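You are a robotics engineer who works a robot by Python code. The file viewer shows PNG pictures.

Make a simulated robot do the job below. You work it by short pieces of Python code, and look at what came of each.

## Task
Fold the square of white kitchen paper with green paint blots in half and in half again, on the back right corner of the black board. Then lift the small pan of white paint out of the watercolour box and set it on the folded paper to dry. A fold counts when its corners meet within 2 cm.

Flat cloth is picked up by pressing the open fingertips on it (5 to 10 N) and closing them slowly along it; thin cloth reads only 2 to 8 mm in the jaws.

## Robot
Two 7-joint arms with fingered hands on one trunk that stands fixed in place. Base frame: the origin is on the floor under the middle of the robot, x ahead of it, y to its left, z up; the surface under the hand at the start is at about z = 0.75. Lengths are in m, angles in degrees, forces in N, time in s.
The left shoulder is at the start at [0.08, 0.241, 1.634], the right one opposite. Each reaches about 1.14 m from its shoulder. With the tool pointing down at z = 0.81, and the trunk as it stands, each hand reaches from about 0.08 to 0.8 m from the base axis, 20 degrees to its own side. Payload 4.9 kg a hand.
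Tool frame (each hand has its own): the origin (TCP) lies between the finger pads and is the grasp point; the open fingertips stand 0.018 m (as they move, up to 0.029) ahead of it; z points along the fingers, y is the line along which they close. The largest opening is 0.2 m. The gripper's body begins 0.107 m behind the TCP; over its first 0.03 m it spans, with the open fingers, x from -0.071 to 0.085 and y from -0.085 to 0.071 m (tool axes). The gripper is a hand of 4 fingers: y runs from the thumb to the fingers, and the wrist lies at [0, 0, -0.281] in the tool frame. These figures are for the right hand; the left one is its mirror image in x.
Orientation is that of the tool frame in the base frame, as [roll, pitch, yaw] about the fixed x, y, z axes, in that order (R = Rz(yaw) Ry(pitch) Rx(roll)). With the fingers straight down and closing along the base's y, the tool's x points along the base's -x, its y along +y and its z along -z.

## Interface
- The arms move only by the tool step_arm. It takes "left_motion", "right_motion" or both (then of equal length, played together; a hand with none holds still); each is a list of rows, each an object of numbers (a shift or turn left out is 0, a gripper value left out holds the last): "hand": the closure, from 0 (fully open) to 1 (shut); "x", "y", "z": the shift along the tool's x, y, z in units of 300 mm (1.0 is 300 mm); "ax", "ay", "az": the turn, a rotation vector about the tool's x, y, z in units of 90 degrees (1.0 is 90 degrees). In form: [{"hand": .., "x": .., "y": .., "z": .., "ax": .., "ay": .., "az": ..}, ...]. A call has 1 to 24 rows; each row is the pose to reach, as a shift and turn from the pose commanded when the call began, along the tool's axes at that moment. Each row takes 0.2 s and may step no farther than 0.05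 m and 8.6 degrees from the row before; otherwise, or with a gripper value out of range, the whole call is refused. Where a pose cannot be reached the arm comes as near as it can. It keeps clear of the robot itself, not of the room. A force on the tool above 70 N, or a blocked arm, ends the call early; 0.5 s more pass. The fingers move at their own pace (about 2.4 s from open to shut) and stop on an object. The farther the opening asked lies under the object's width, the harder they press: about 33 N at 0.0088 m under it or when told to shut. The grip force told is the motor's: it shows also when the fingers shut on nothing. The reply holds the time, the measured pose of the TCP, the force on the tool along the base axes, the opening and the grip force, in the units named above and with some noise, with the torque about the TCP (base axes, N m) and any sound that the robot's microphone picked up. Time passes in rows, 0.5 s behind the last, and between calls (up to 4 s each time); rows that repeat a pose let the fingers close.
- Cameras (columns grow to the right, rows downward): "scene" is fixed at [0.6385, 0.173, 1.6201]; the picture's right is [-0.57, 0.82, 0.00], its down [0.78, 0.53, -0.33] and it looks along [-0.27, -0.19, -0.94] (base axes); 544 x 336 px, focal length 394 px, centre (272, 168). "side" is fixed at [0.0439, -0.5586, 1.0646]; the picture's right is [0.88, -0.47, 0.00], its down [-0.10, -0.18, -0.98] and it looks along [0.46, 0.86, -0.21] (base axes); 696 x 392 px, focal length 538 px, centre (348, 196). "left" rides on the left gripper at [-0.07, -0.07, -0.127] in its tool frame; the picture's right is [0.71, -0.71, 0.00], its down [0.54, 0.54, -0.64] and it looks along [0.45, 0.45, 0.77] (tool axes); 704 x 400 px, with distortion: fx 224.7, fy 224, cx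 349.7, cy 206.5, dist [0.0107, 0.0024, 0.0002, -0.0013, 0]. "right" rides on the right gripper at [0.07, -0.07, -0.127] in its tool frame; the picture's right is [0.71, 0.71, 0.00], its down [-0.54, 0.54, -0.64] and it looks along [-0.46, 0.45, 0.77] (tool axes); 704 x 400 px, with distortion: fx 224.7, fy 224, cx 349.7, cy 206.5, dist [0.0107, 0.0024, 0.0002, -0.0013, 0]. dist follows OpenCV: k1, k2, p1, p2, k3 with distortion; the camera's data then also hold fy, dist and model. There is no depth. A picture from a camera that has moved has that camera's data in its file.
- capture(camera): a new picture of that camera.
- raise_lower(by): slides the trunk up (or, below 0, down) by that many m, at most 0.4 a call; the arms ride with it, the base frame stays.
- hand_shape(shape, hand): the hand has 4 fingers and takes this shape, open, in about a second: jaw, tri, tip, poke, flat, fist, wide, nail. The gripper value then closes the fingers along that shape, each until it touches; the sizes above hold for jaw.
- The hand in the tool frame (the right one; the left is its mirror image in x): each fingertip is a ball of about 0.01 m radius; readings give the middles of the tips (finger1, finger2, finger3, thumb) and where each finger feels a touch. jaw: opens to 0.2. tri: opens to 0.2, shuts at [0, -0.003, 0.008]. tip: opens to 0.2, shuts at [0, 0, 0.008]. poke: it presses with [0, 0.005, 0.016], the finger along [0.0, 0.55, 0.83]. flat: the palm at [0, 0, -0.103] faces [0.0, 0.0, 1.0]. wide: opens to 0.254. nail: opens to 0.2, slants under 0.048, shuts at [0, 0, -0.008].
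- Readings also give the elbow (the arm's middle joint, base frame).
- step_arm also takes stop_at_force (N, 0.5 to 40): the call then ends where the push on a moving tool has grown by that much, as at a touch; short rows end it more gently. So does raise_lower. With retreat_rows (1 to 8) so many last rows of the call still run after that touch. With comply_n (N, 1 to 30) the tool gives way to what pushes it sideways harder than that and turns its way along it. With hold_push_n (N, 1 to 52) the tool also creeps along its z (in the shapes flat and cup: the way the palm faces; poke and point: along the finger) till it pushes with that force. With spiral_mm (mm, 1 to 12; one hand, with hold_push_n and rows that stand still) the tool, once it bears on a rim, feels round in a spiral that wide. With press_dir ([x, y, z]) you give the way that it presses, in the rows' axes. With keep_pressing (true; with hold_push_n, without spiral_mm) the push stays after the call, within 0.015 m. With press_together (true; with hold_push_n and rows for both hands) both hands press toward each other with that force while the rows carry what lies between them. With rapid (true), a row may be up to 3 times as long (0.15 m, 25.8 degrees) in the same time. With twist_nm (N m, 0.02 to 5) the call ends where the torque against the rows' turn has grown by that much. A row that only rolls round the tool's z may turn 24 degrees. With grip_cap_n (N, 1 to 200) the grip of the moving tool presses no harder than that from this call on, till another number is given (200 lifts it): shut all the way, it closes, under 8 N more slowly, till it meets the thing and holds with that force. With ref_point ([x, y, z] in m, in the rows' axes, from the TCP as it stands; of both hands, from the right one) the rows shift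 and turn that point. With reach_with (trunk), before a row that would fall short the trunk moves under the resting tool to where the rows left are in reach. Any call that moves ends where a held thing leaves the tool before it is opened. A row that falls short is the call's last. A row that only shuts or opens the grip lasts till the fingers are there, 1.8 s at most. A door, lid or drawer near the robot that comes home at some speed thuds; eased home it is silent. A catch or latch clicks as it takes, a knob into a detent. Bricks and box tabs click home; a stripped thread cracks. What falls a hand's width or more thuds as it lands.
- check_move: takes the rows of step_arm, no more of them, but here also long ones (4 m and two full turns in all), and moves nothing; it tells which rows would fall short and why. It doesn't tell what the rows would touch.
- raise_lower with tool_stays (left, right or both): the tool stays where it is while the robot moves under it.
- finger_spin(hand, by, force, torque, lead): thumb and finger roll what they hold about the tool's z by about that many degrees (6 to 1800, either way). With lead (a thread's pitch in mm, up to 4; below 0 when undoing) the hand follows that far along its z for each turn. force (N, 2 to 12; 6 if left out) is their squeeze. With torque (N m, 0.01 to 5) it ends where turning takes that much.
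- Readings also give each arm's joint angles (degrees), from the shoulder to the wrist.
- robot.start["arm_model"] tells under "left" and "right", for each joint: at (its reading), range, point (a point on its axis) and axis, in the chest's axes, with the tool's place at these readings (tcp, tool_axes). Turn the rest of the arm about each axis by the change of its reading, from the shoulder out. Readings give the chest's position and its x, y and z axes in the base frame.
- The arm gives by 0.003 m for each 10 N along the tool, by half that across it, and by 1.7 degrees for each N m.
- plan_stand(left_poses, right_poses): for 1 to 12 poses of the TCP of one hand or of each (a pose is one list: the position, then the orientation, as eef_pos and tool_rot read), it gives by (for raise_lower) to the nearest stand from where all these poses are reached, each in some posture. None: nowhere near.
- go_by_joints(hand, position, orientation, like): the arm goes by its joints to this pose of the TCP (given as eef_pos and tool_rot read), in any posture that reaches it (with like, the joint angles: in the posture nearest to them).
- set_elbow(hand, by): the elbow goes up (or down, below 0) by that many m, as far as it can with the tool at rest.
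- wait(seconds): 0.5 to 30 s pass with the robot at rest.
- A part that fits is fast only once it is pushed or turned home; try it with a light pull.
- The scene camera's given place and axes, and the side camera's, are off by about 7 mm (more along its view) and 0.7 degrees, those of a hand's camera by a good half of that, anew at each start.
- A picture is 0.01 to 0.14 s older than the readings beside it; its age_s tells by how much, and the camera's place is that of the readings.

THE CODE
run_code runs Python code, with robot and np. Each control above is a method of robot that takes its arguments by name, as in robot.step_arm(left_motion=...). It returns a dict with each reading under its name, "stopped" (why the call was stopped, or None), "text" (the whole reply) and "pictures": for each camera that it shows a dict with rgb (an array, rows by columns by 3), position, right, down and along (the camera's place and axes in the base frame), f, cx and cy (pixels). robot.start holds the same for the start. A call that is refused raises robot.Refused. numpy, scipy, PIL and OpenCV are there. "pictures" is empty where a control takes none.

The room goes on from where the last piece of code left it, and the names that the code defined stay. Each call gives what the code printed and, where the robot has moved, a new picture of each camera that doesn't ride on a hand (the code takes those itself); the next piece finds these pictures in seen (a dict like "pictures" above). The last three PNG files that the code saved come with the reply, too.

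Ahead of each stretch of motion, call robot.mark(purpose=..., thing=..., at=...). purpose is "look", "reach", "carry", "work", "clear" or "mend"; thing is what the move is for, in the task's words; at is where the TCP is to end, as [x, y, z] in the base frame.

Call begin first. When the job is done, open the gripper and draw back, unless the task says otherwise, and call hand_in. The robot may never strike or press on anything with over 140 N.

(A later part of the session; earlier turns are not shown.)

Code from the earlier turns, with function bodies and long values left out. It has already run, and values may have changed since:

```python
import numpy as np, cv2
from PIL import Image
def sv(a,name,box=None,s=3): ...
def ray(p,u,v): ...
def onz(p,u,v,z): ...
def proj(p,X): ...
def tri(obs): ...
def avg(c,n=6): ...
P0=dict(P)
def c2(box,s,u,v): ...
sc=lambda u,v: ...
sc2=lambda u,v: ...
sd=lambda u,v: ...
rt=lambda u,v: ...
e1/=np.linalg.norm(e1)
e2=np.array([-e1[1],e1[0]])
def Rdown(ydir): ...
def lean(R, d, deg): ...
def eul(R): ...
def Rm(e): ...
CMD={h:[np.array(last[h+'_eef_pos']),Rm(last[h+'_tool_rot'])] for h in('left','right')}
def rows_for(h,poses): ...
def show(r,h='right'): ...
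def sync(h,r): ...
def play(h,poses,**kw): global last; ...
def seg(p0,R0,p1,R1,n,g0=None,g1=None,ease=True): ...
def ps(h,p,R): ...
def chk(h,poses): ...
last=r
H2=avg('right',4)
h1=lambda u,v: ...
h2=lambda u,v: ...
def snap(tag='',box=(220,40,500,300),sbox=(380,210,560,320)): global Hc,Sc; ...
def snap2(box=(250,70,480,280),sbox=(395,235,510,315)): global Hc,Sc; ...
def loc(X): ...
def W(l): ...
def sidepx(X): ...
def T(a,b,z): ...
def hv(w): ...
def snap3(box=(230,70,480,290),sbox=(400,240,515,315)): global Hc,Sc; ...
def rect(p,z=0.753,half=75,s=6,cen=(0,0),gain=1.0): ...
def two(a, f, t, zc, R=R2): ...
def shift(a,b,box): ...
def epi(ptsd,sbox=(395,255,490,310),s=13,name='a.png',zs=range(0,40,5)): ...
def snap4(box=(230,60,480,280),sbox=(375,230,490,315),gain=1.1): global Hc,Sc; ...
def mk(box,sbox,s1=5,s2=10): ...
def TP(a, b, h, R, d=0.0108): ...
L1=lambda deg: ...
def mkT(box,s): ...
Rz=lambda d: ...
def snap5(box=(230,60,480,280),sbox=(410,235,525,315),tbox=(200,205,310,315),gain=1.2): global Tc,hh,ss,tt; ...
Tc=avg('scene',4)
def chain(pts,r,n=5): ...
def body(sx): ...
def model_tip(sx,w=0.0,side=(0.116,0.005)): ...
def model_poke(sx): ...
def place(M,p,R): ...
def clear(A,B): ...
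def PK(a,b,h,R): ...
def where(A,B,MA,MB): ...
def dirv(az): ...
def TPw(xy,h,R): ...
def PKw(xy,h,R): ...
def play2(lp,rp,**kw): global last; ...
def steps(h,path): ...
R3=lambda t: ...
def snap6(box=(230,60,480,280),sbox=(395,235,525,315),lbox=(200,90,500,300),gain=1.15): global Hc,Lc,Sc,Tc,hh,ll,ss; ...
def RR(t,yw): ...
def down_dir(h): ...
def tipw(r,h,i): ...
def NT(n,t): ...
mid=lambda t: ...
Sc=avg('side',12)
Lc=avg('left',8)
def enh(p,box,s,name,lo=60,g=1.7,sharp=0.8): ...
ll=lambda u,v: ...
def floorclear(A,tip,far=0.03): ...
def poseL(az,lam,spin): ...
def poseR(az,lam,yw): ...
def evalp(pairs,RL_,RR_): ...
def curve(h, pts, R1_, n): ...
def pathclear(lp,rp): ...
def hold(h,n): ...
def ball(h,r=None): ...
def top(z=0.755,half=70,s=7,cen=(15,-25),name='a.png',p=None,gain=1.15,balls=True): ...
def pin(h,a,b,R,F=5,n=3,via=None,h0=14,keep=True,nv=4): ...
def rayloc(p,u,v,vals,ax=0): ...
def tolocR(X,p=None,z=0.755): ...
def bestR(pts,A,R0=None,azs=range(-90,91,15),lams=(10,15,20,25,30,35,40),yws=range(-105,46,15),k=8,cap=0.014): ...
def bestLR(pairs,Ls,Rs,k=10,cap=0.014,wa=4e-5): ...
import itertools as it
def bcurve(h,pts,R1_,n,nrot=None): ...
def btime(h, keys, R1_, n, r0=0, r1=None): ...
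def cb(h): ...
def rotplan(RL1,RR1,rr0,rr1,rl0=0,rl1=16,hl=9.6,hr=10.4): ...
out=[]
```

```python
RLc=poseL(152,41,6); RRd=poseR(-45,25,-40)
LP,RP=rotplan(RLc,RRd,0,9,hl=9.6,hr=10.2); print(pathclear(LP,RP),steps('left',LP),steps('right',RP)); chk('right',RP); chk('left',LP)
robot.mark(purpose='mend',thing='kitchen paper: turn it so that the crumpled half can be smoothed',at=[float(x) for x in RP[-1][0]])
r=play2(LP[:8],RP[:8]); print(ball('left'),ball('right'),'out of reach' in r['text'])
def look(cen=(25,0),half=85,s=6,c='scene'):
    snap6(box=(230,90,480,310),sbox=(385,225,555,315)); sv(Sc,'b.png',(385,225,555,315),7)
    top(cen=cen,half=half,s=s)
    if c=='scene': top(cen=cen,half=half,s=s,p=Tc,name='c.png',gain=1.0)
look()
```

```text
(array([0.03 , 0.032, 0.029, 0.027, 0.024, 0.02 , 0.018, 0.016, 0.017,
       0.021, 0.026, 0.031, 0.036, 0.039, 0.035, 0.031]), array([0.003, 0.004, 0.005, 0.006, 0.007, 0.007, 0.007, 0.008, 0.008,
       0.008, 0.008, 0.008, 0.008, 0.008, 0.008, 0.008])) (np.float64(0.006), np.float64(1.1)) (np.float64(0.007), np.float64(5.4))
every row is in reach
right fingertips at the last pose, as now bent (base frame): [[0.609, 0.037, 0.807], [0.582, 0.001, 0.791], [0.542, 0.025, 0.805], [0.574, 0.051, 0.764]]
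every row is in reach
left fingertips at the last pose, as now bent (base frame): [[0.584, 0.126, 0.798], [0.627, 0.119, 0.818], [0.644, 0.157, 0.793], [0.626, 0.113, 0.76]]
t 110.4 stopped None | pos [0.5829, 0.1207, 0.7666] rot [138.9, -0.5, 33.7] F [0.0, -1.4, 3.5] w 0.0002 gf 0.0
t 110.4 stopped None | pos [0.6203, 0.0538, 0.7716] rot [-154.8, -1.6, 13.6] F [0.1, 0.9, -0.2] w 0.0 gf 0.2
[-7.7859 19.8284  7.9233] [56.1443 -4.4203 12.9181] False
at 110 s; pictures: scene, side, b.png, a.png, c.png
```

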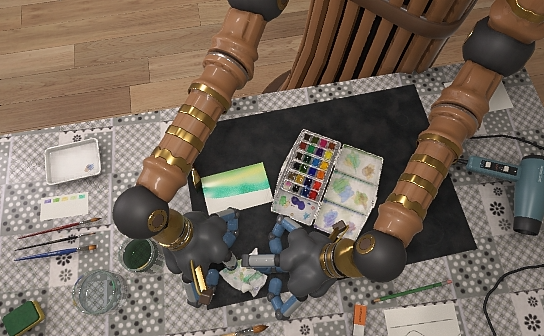

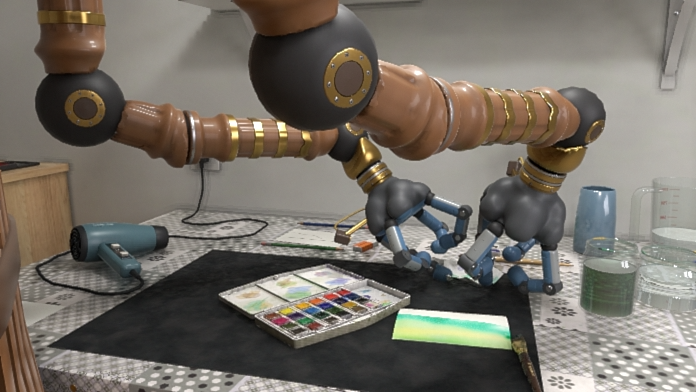

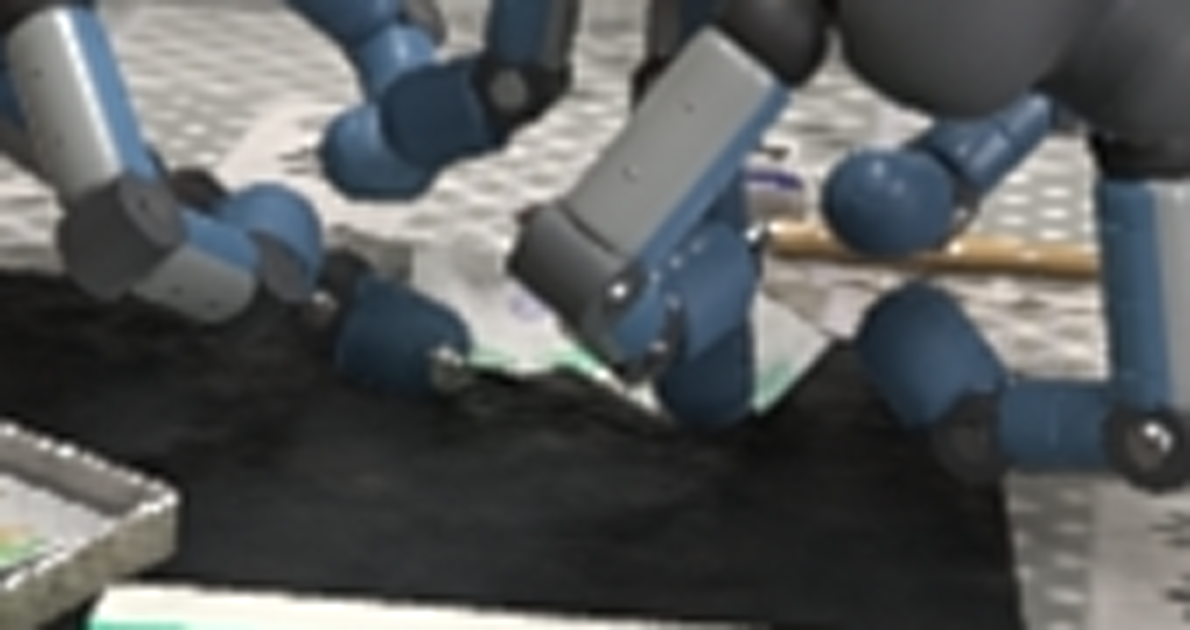

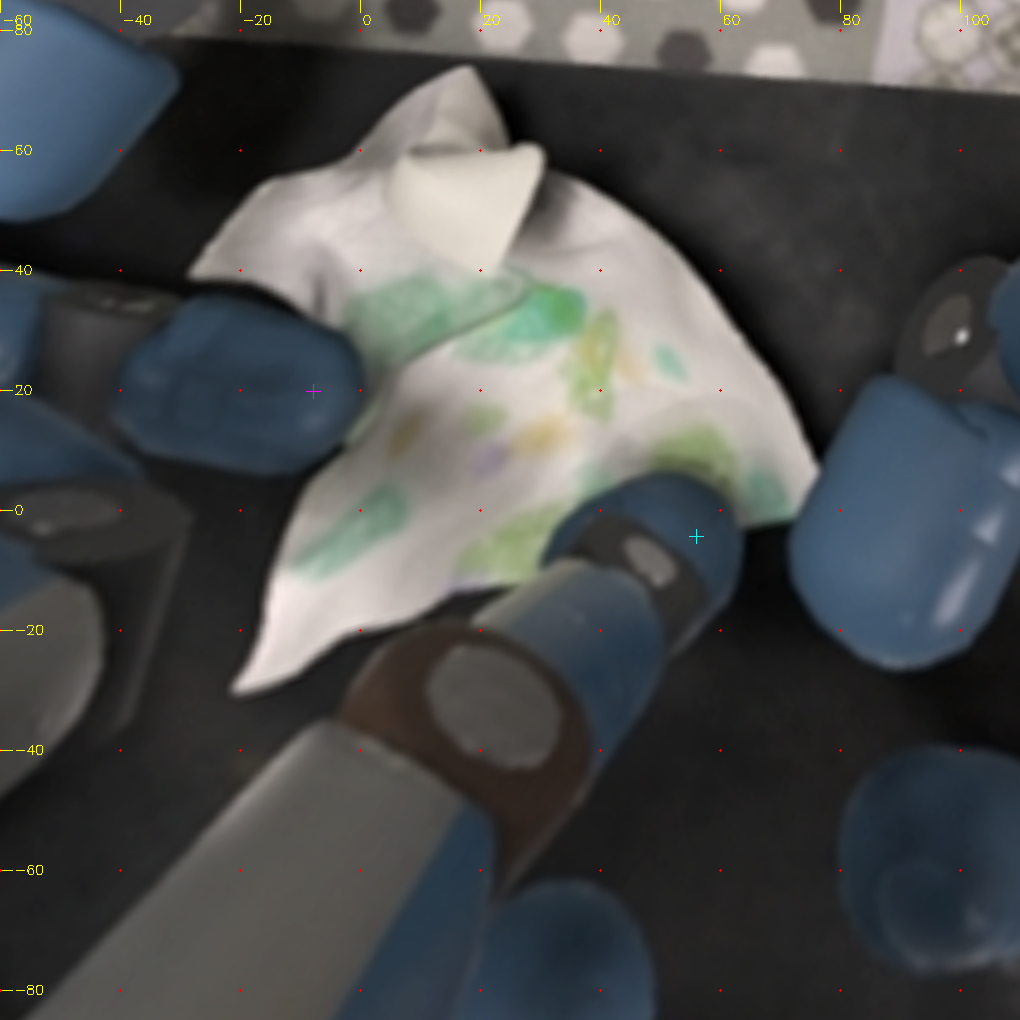

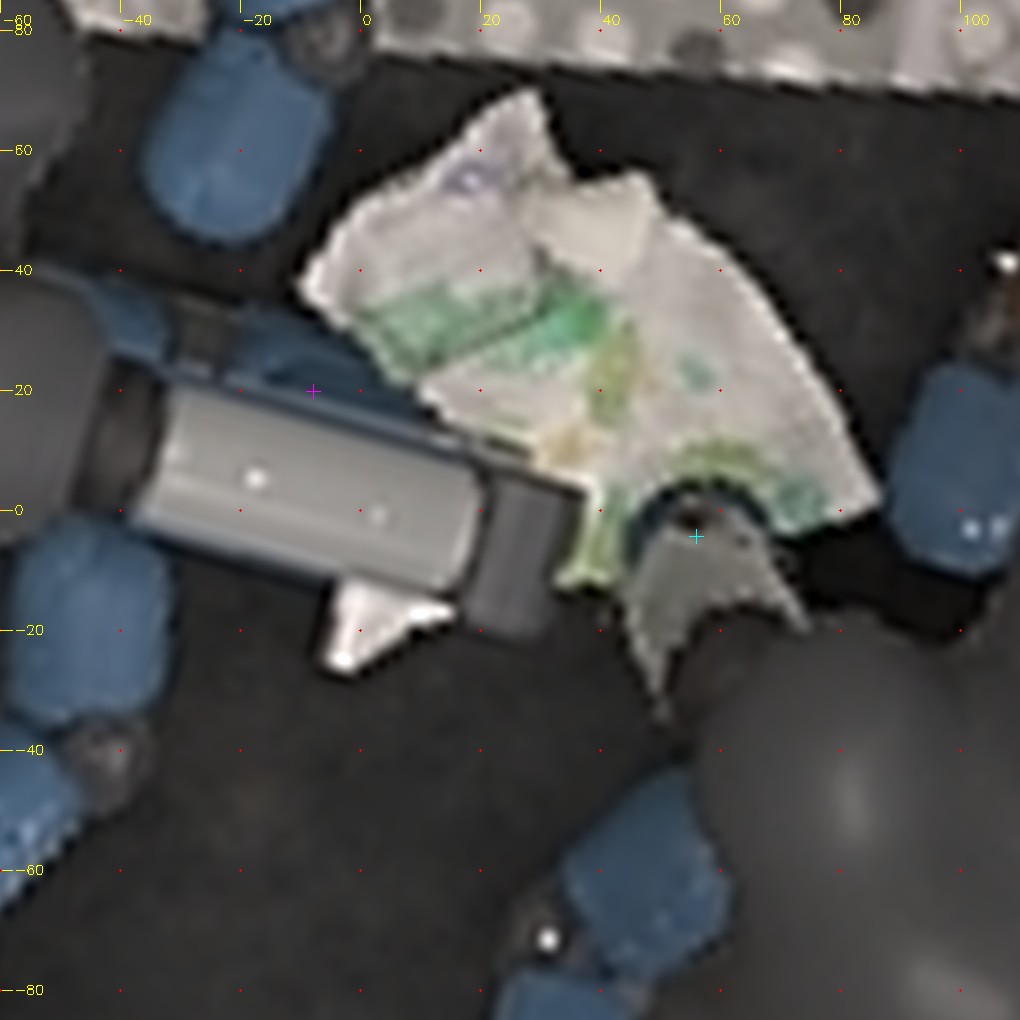

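```python
print(cb('right'))
r=pin('right',52,0,RRd,5,h0=10.5,nv=2)
lp=bcurve('left',[(0,22,14),(16,29,13.5),(31,35,13)],RLc,7)
print(pathclear(lp,hold('right',7)))
robot.mark(purpose='mend',thing='kitchen paper: smooth the crumpled half',at=[float(x) for x in lp[-1][0]])
if pathclear(lp,hold('right',7))[0].min()>0.007:
    r=play('left',lp); print(r['right_ft_force'],ball('left'),ball('right')); look()
```

```text
[55.8991 -3.2574 10.2   ]
t 111.4 stopped None | pos [0.62, 0.0598, 0.7718] rot [-155.1, -2.5, 10.3] F [1.0, 0.2, -0.1] w 0.0 gf 0.0
t 112.5 stopped None | pos [0.6188, 0.0604, 0.7686] rot [-155.0, -2.4, 10.2] F [-0.4, -0.4, 4.3] w 0.0 gf 0.1
right ball [51.0242 -0.0854  9.916 ]
(array([0.008, 0.005, 0.001, 0.   , 0.002, 0.004, 0.007]), array([0.008, 0.008, 0.008, 0.008, 0.008, 0.008, 0.008]))
at 113 s; pictures: scene, side
```

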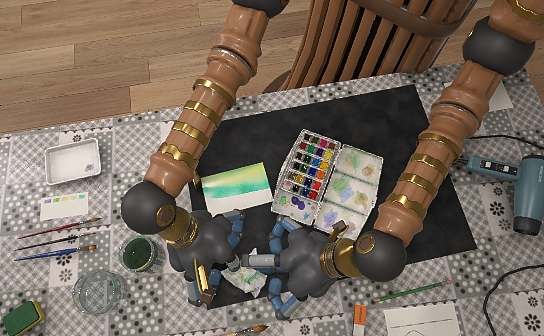

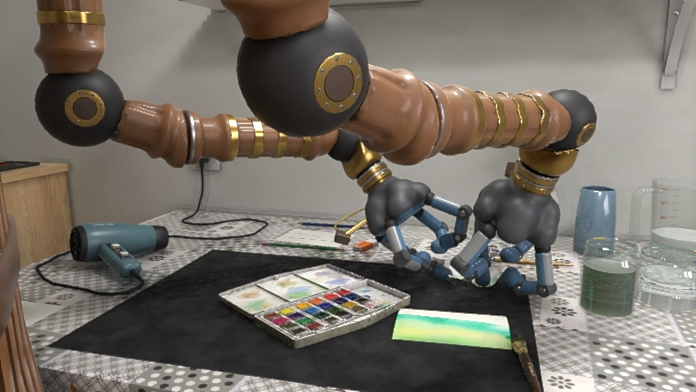

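```python
out=[]
for l in it.product((105,120,135,150,165),(40,44),(0,15,30,45,60)):
    lp=btime('left',[(3,(-2,25,14)),(6,(16,31,13.5)),(9,(31,37,13))],poseL(*l),9,0,4)
    pc=pathclear(lp,hold('right',9));fd=poseL(*l)@np.array([0,.55,.83])
    out.append((round(pc[0].min(),3),round(pc[1].min(),3),l,steps('left',lp)[1],np.round([np.degrees(np.arctan2(fd[:2]@e2,fd[:2]@e1)),np.degrees(np.arcsin(-fd[2]))])))
out.sort(key=lambda q:-min(q[0],q[1]+0.006))
for q in out[:14]: print(*q)
look()
```

```text
0.013 0.007 (165, 44, 30) 9.0 [ 2. 15.]
0.012 0.008 (150, 44, 15) 3.2 [-22.  13.]
0.012 0.008 (165, 44, 15) 4.8 [-7. 13.]
0.011 0.008 (165, 40, 15) 4.8 [-6. 17.]
0.01 0.008 (165, 40, 30) 9.0 [ 2. 19.]
0.008 0.008 (150, 40, 15) 2.9 [-21.  17.]
0.01 0.001 (135, 40, 30) 5.7 [-28.  19.]
0.007 0.008 (135, 44, 15) 5.6 [-37.  13.]
0.011 0.001 (150, 40, 30) 6.3 [-13.  19.]
0.006 0.003 (150, 40, 45) 10.2 [-5. 23.]
0.005 0.001 (120, 40, 30) 7.8 [-43.  19.]
0.009 -0.001 (150, 44, 45) 10.4 [-6. 19.]
0.004 0.008 (165, 44, 0) 1.1 [-15.  12.]
0.009 -0.003 (120, 44, 30) 8.1 [-43.  15.]
at 113 s; pictures: b.png, a.png, c.png
```

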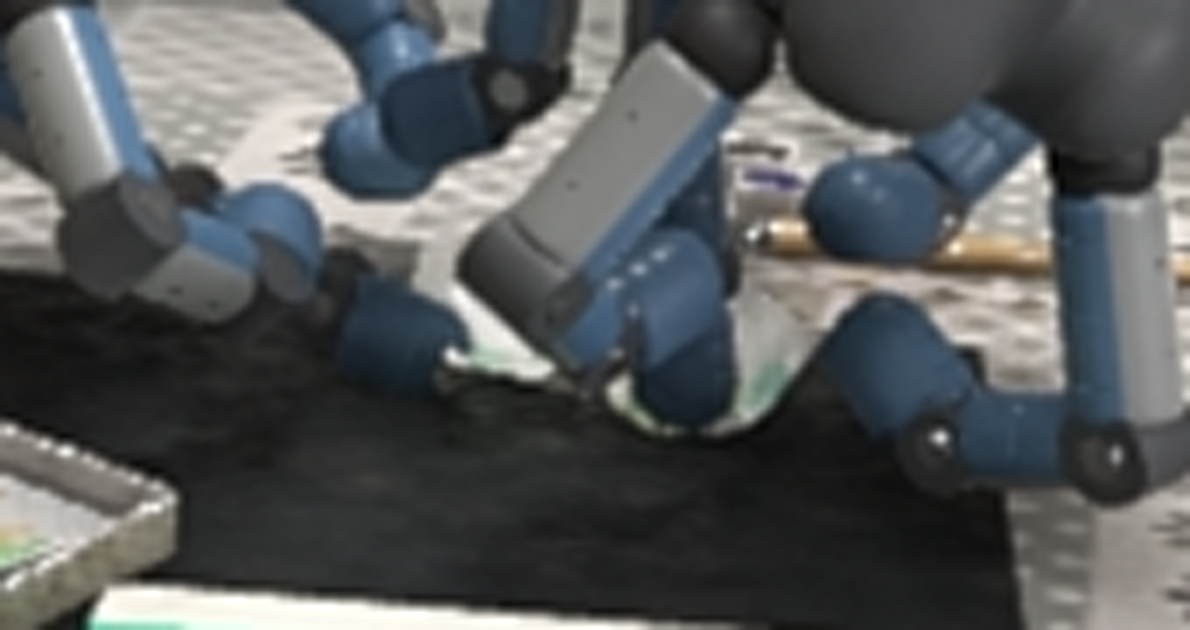

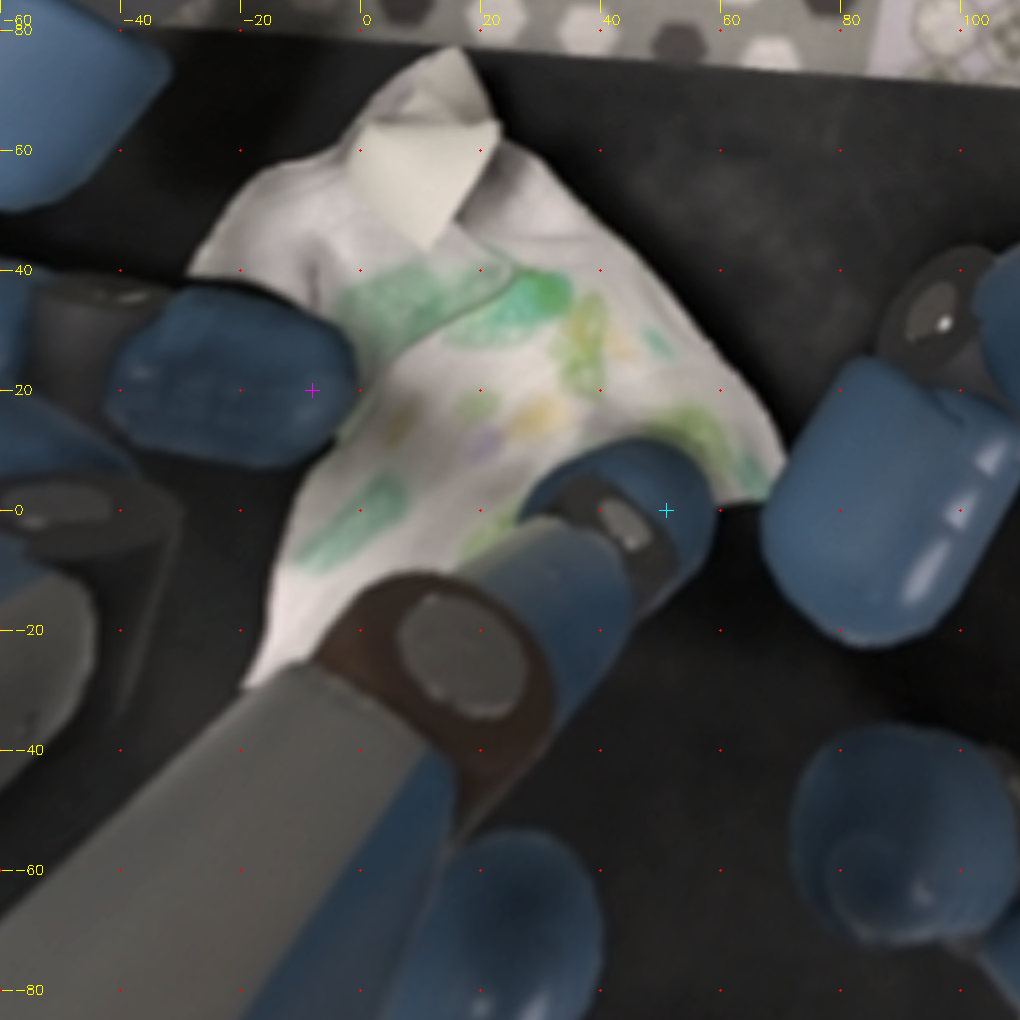

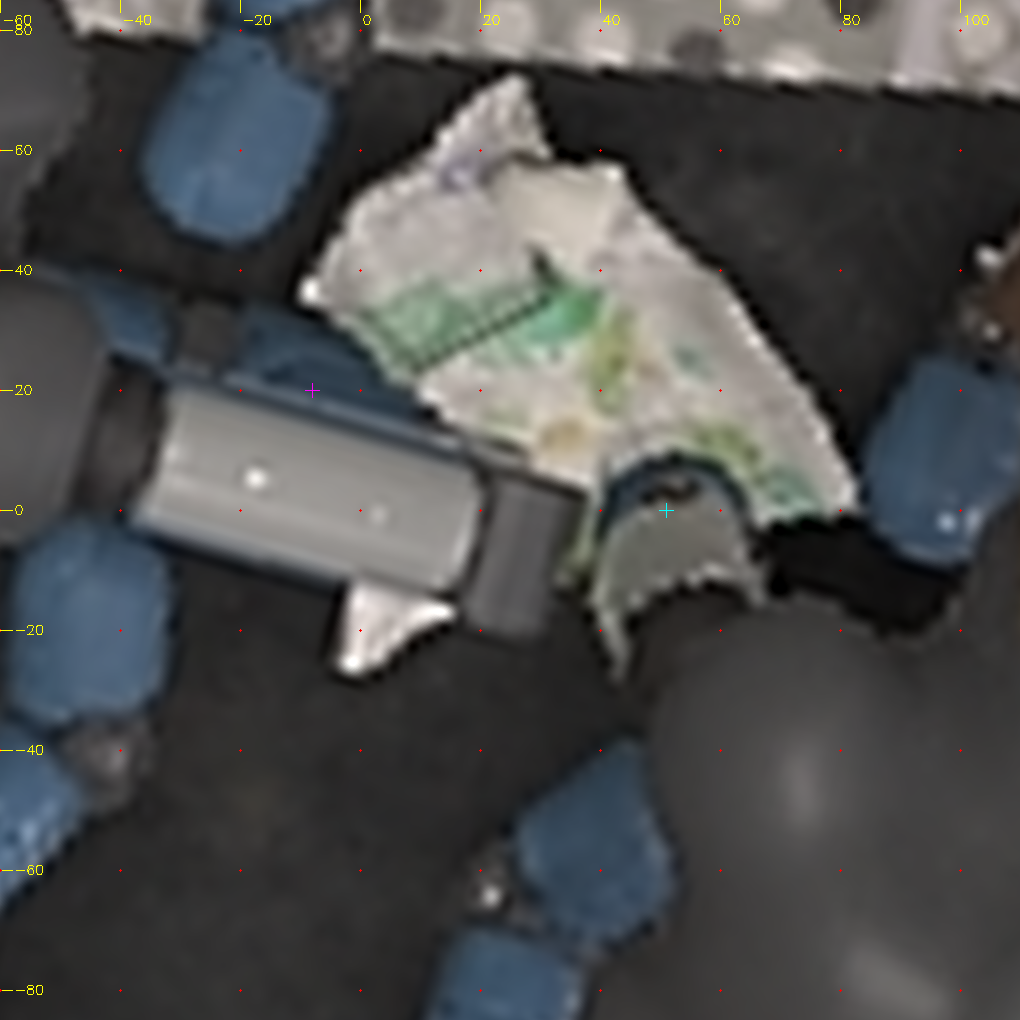

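```python
RLd=poseL(163,44,24)
lp=btime('left',[(3,(-2,24,14.5)),(6,(15,30,14)),(9,(29,36,13))],RLd,9,0,4)
pc=pathclear(lp,hold('right',9));print(pc,steps('left',lp))
if pc[0].min()>0.007:
    r=play('left',lp); print(r['right_ft_force'],ball('left'),ball('right')); look()
```

```text
(array([0.013, 0.016, 0.02 , 0.024, 0.023, 0.024, 0.022, 0.021, 0.02 ]), array([0.008, 0.008, 0.008, 0.008, 0.008, 0.008, 0.008, 0.008, 0.008])) (np.float64(0.007), np.float64(6.9))
t 115.1 stopped None | pos [0.6206, 0.1111, 0.7692] rot [138.8, 16.4, 51.4] F [-0.9, 0.1, -0.3] w 0.0002 gf 0.1
[-1.3, -1.2, 4.0] [27.4878 35.9745 11.0195] [50.4086  0.1694  9.9259]
at 115 s; pictures: scene, side, b.png, a.png, c.png
```

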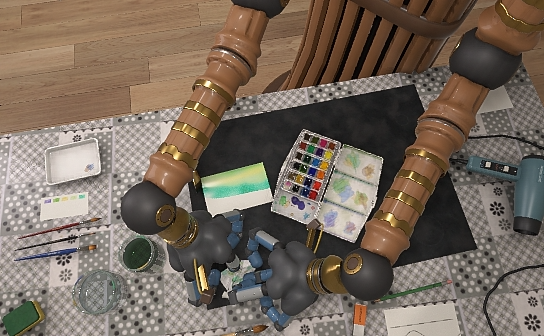

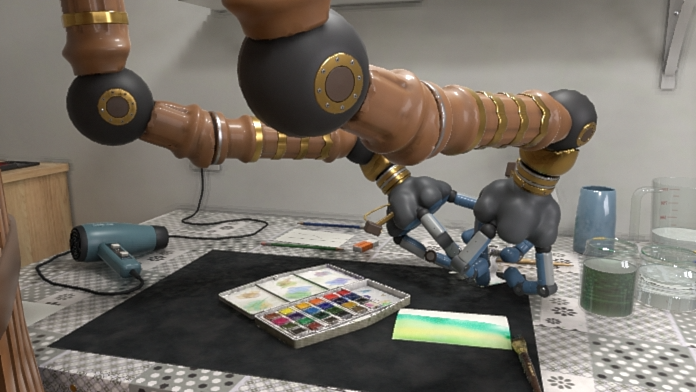

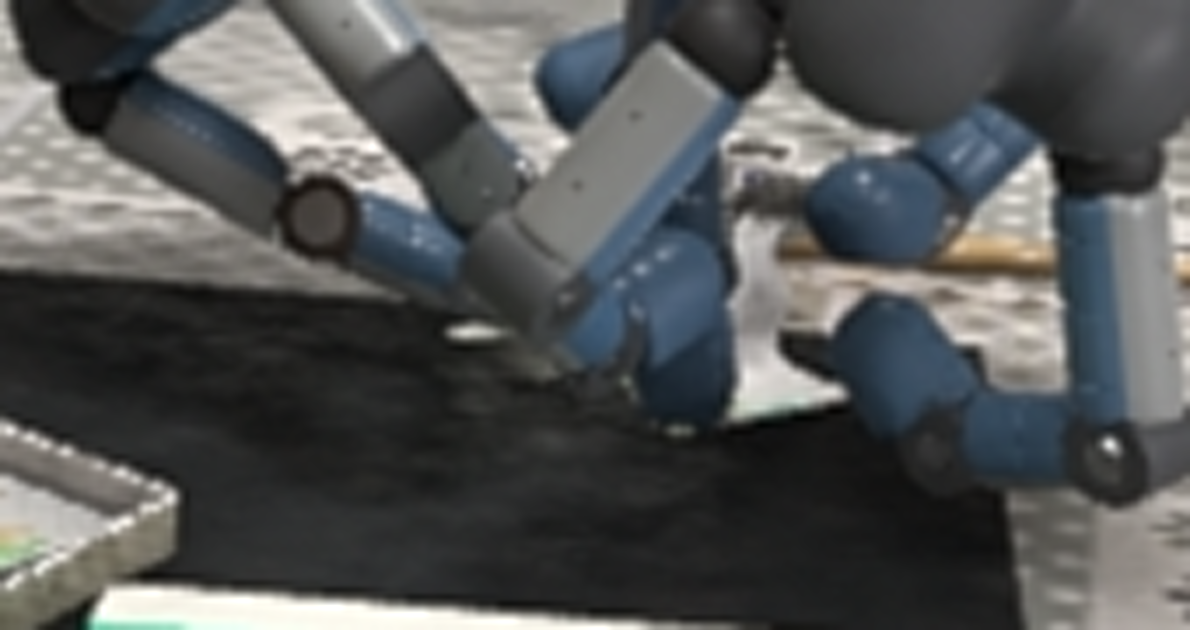

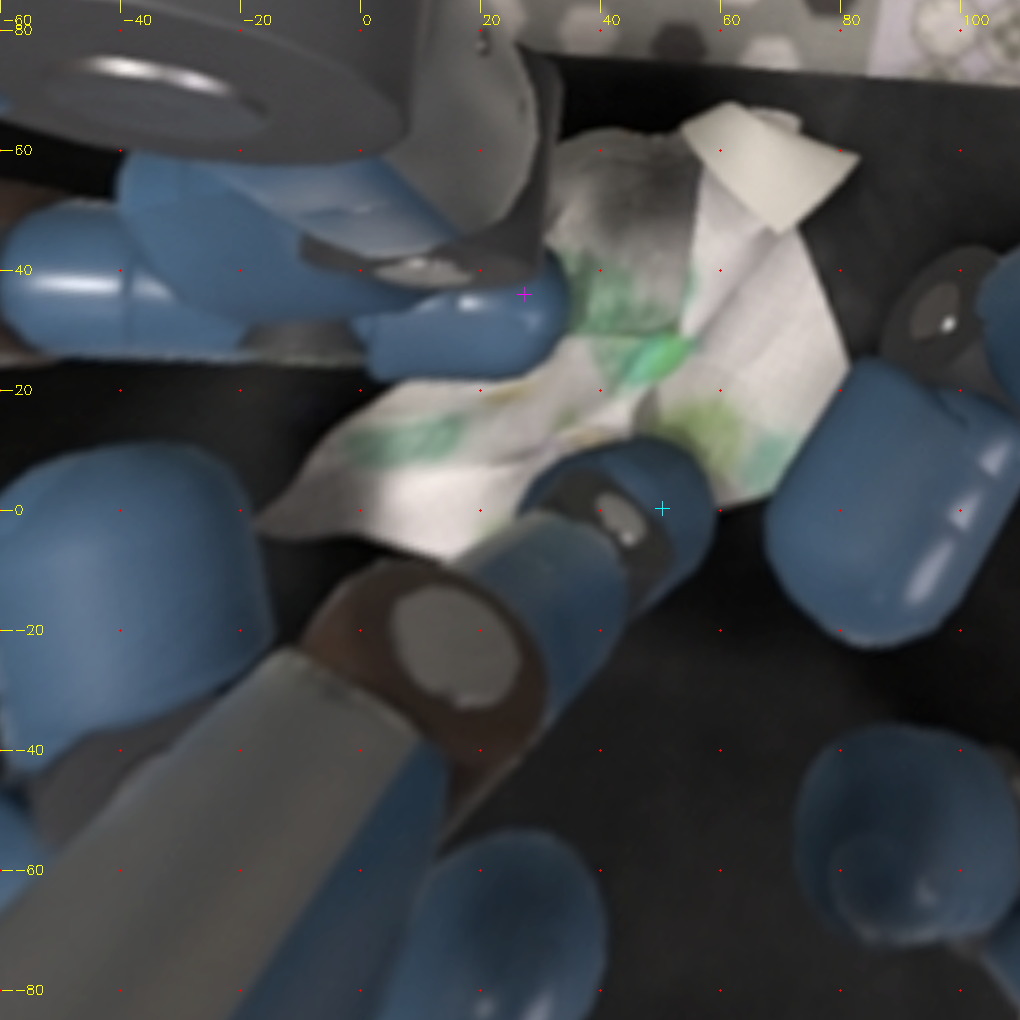

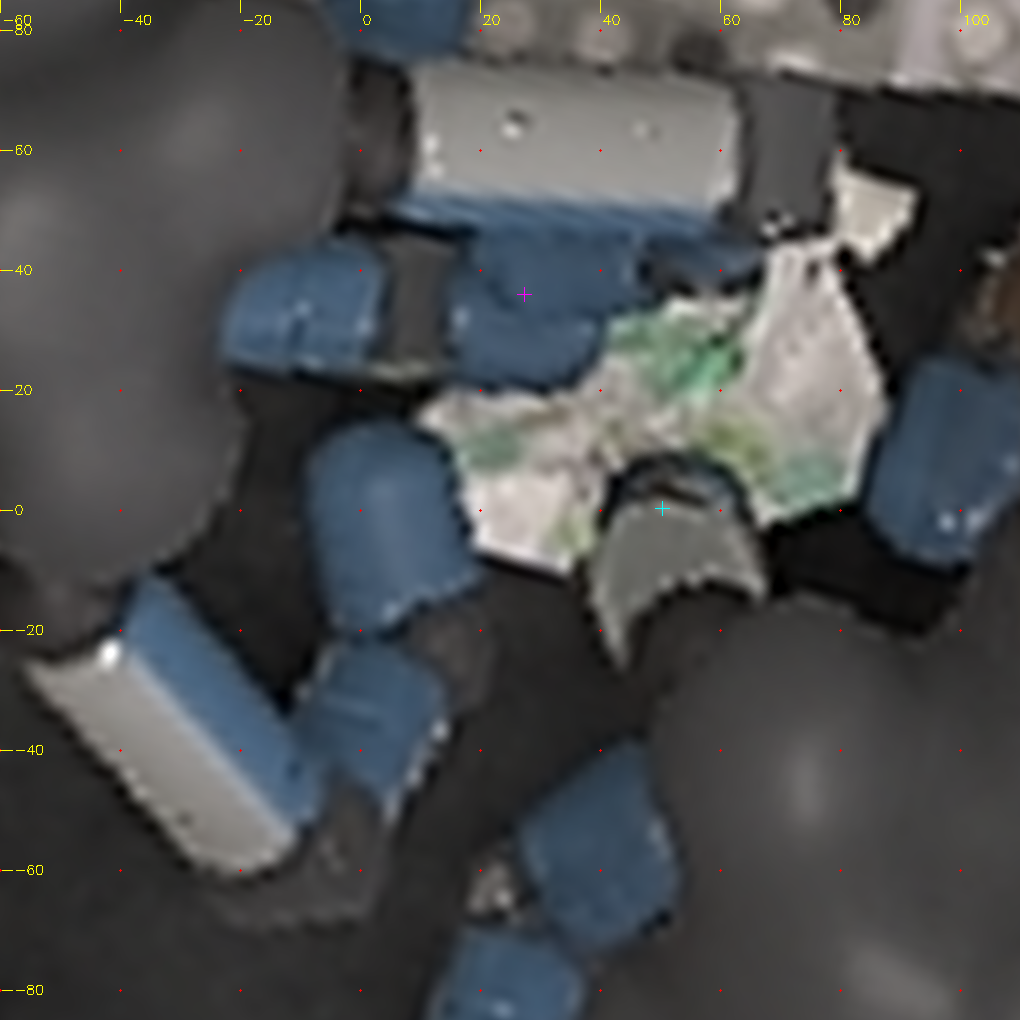

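```python
L0=np.array([10,42.])
arc=[(-45,60),(-62,66),(-80,72),(-98,78),(-116,82)]
pairs=[((*L0,10),(*(L0+d*np.array([np.cos(np.radians(f)),np.sin(np.radians(f))])),10)) for f,d in arc]
print(np.round([p[1] for p in pairs]))
res=bestLR(pairs,list(it.product((105,120,135,150,165),(40,44),(-15,0,15,30))),list(it.product((-100,-85,-70,-45),(20,25,30),(-75,-60,-45,-30))),k=12)
```

```text
[[ 52.  -0.  10.]
 [ 41. -16.  10.]
 [ 23. -29.  10.]
 [ -1. -35.  10.]
 [-26. -32.  10.]]
0.0122 0.016 0.008 0.009 (135, 40, 15) (-70, 25, -45) 35 10 14 0
0.0115 0.017 0.005 0.009 (135, 44, 15) (-45, 25, -45) 35 5 5 -5
0.0115 0.016 0.006 0.005 (150, 44, 0) (-70, 30, -45) 34 12 12 3
0.0114 0.021 0.008 0.005 (135, 40, 15) (-70, 30, -45) 35 12 12 3
0.0114 0.014 0.009 0.005 (150, 40, 0) (-70, 30, -45) 34 12 12 3
0.0113 0.02 0.005 0.009 (135, 44, 15) (-70, 25, -45) 35 10 14 0
0.0113 0.016 0.007 0.009 (135, 44, -15) (-45, 25, -45) 62 5 5 -5
0.0113 0.015 0.006 0.009 (135, 44, 0) (-45, 25, -60) 48 20 0 -11
0.0113 0.014 0.005 0.012 (135, 44, 15) (-70, 20, -45) 35 11 16 -5
0.0112 0.024 0.005 0.005 (135, 44, 15) (-70, 30, -45) 35 12 12 3
0.0112 0.018 0.008 0.006 (135, 40, 15) (-45, 30, -75) 35 35 -11 -11
0.0112 0.015 0.006 0.006 (150, 44, 0) (-45, 30, -75) 34 35 -11 -11
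at 115 s; pictures: none, as the robot has not moved
```

```python
RLe=poseL(140,41,10); RRe=poseR(-65,26,-45)
def drag(h,pts,R,n,F,keep=True,pre=1,minc=0.006,r0=0,r1=None):
    z=cb(h)[2]
    p=hold(h,pre)+bcurve(h,[(q[0],q[1],z) for q in pts],R,n,r1)
    o='left' if h=='right' else 'right'
    pc=pathclear(p,hold(o,len(p))) if h=='left' else pathclear(hold(o,len(p)),p)
    s=steps(h,p);print('clear',pc[0].min(),pc[1].min(),s)
    assert pc[0].min()>minc and pc[1].min()>0.001 and s[1]<8.5
    r=play(h,p,hold_push_n=F,press_dir=down_dir(h),keep_pressing=keep)
    print(ball('left'),ball('right'),r[o+'_ft_force'],'REACH' if 'out of reach' in r['text'] else ''); return r
robot.mark(purpose='mend',thing='kitchen paper: turn it and pull it taut',at=[float(x) for x in PK(-24,-28,10,RRe)])
sync('left',last)
r=drag('left',[(8,43)],RLe,6,5)
r=drag('right',[(39,-13),(21,-25),(-2,-30),(-25,-26)],RRe,11,2.5,pre=0)
look(cen=(15,5))
```

```text
clear 0.016 0.007 (np.float64(0.004), np.float64(7.1))
t 117.0 stopped None | pos [0.6131, 0.1295, 0.7643] rot [139.1, 6.2, 18.4] F [0.8, -0.5, 5.2] w 0.0002 gf 0.0
[10.7764 43.5429  9.6406] [51.3848 -0.0218  8.7754] [-0.2, -0.1, 4.2] 
clear 0.013 0.006 (np.float64(0.01), np.float64(1.0))
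t 119.9 stopped None | pos [0.5429, 0.0893, 0.7687] rot [-155.4, -8.7, 3.6] F [1.7, -0.9, 3.5] w 0.0 gf 0.0
[ 7.4855 42.739   9.041 ] [-24.8756 -25.6429   9.0647] [0.7, -1.8, 7.3]
at 120 s; pictures: scene, side, b.png, a.png, c.png
```

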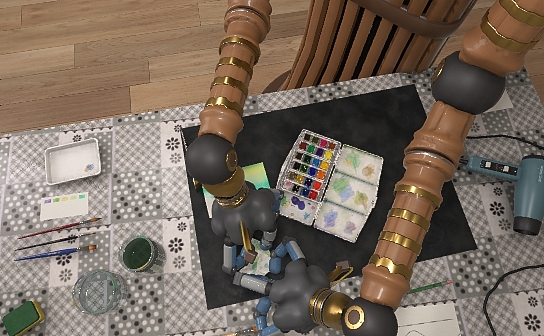

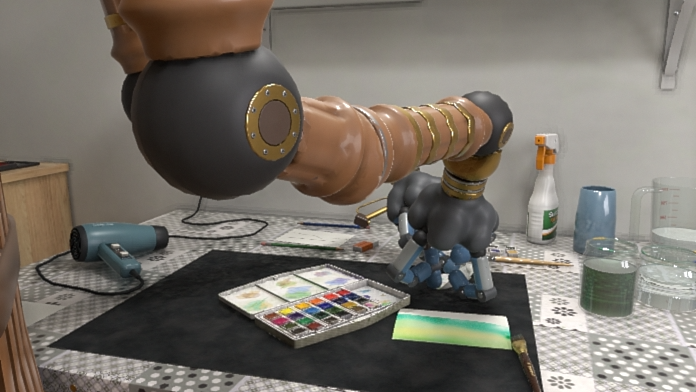

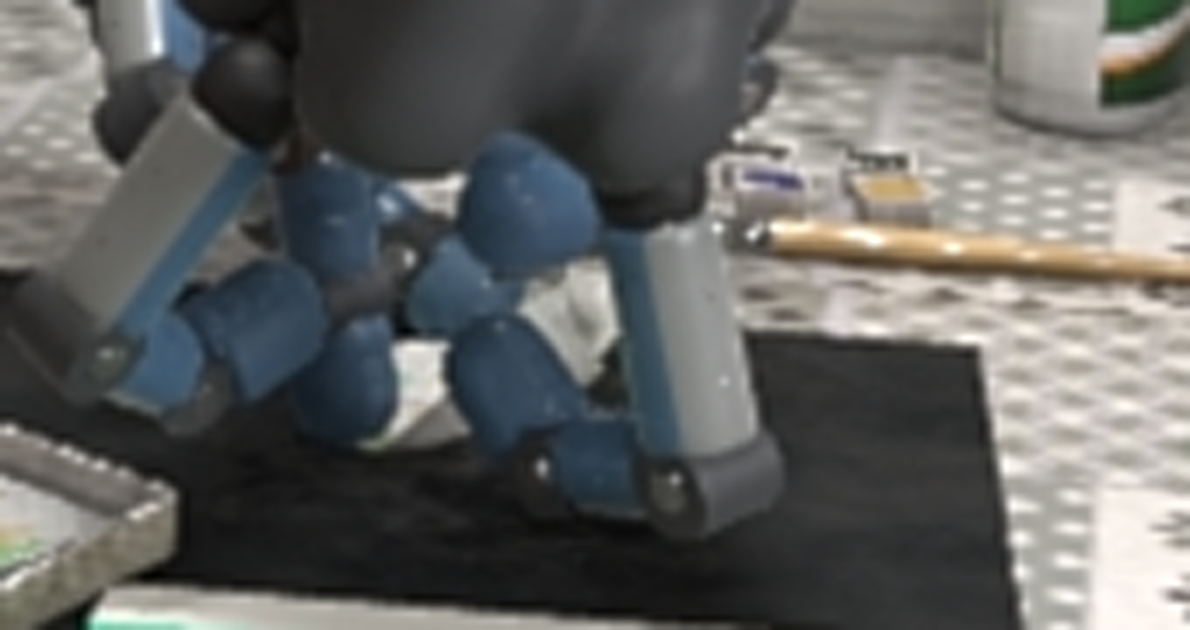

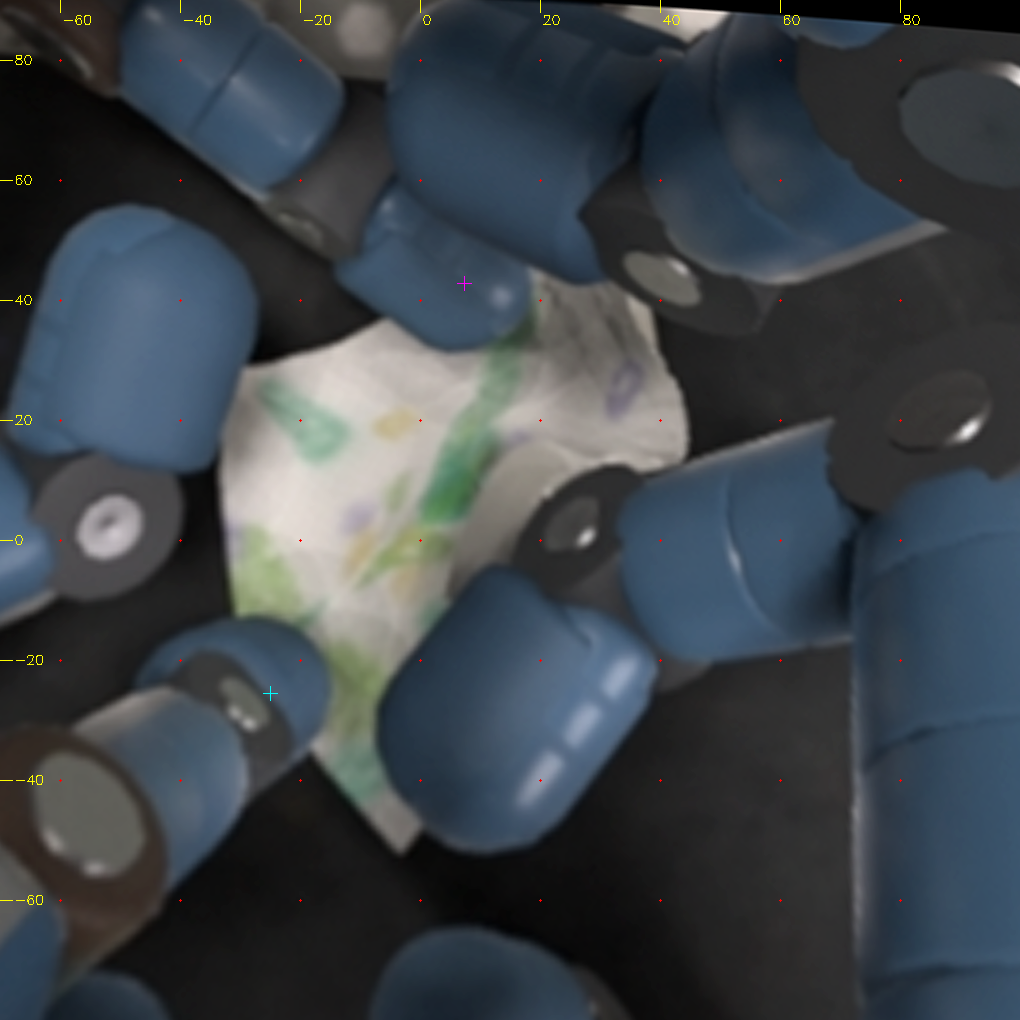

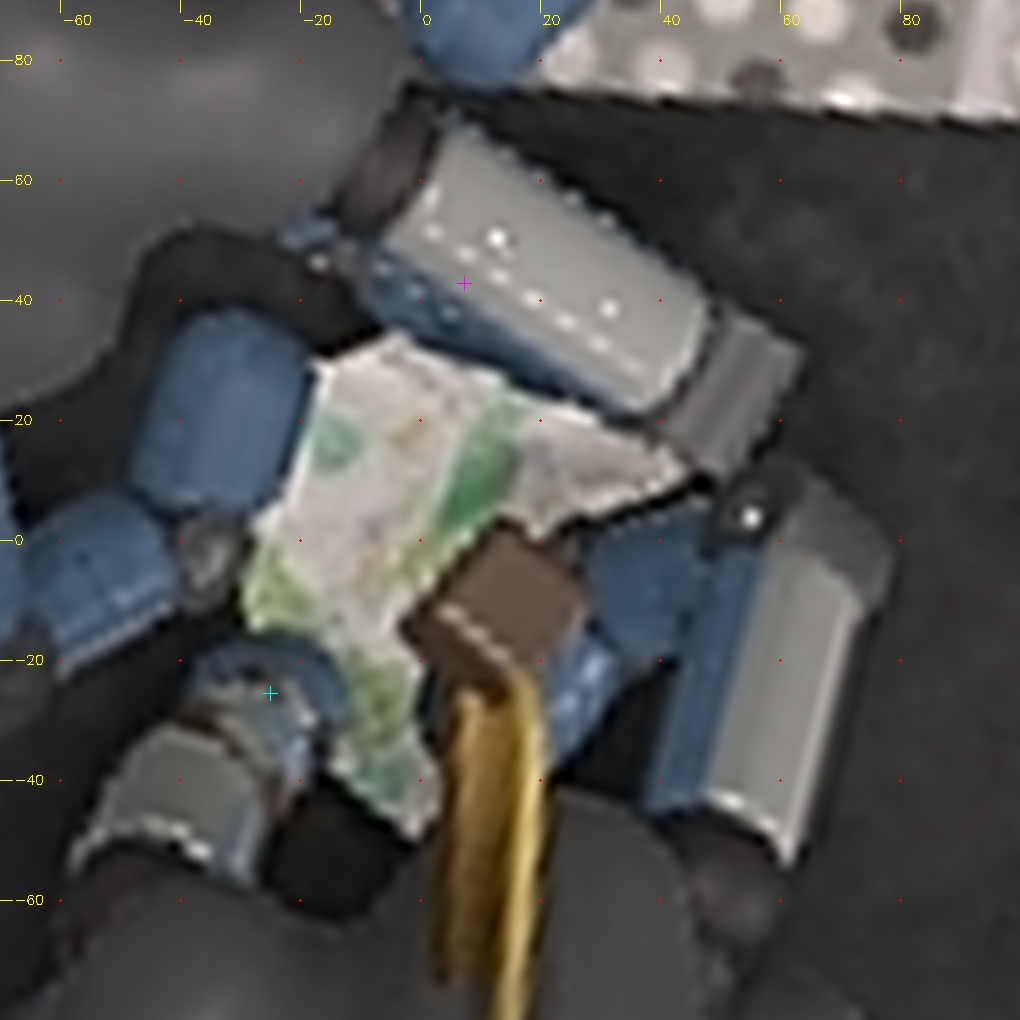

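```python
RLf=poseL(185,42,-8); RRf=poseR(-5,29,-5)
rp=btime('right',[(2,(-24,-27,30)),(4,(-8,-38,62)),(7,(22,-45,68)),(11,(34,-42,62))],RRf,11,3,11)
lp=btime('left',[(2,(7,44,28)),(5,(-14,38,48)),(8,(-30,8,46)),(11,(-30,-10,40))],RLf,11,3,11)
pc=pathclear(lp,rp);print(pc,steps('left',lp),steps('right',rp));chk('left',lp);chk('right',rp)
robot.mark(purpose='mend',thing='kitchen paper: pin its good edge',at=[float(x) for x in lp[-1][0]])
if pc[0].min()>0.006 and pc[1].min()>0.002:
    r=play2(lp,rp); print(ball('left'),ball('right')); look(cen=(15,5))
```

```text
(array([0.014, 0.016, 0.024, 0.031, 0.037, 0.043, 0.037, 0.031, 0.027,
       0.025, 0.022]), array([0.017, 0.026, 0.035, 0.043, 0.046, 0.046, 0.045, 0.036, 0.027,
       0.021, 0.02 ])) (np.float64(0.014), np.float64(4.8)) (np.float64(0.02), np.float64(6.2))
every row is in reach
left fingertips at the last pose, as now bent (base frame): [[0.5, 0.1, 0.826], [0.54, 0.107, 0.852], [0.544, 0.151, 0.832], [0.548, 0.108, 0.793]]
every row is in reach
right fingertips at the last pose, as now bent (base frame): [[0.617, 0.053, 0.853], [0.615, 0.008, 0.837], [0.57, 0.004, 0.854], [0.578, 0.043, 0.813]]
t 122.5 stopped None | pos [0.5444, 0.1107, 0.8005] rot [138.7, -5.0, 49.6] F [0.5, 0.0, -0.7] w 0.0002 gf 0.1
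t 122.5 stopped None | pos [0.58, 0.0419, 0.8202] rot [-150.6, 0.1, 45.6] F [0.4, 0.2, 0.3] w 0.0 gf 0.0
[-31.3404  -9.5993  42.0292] [ 30.4358 -40.7671  61.2026]
at 122 s; pictures: scene, side, b.png, a.png, c.png
```

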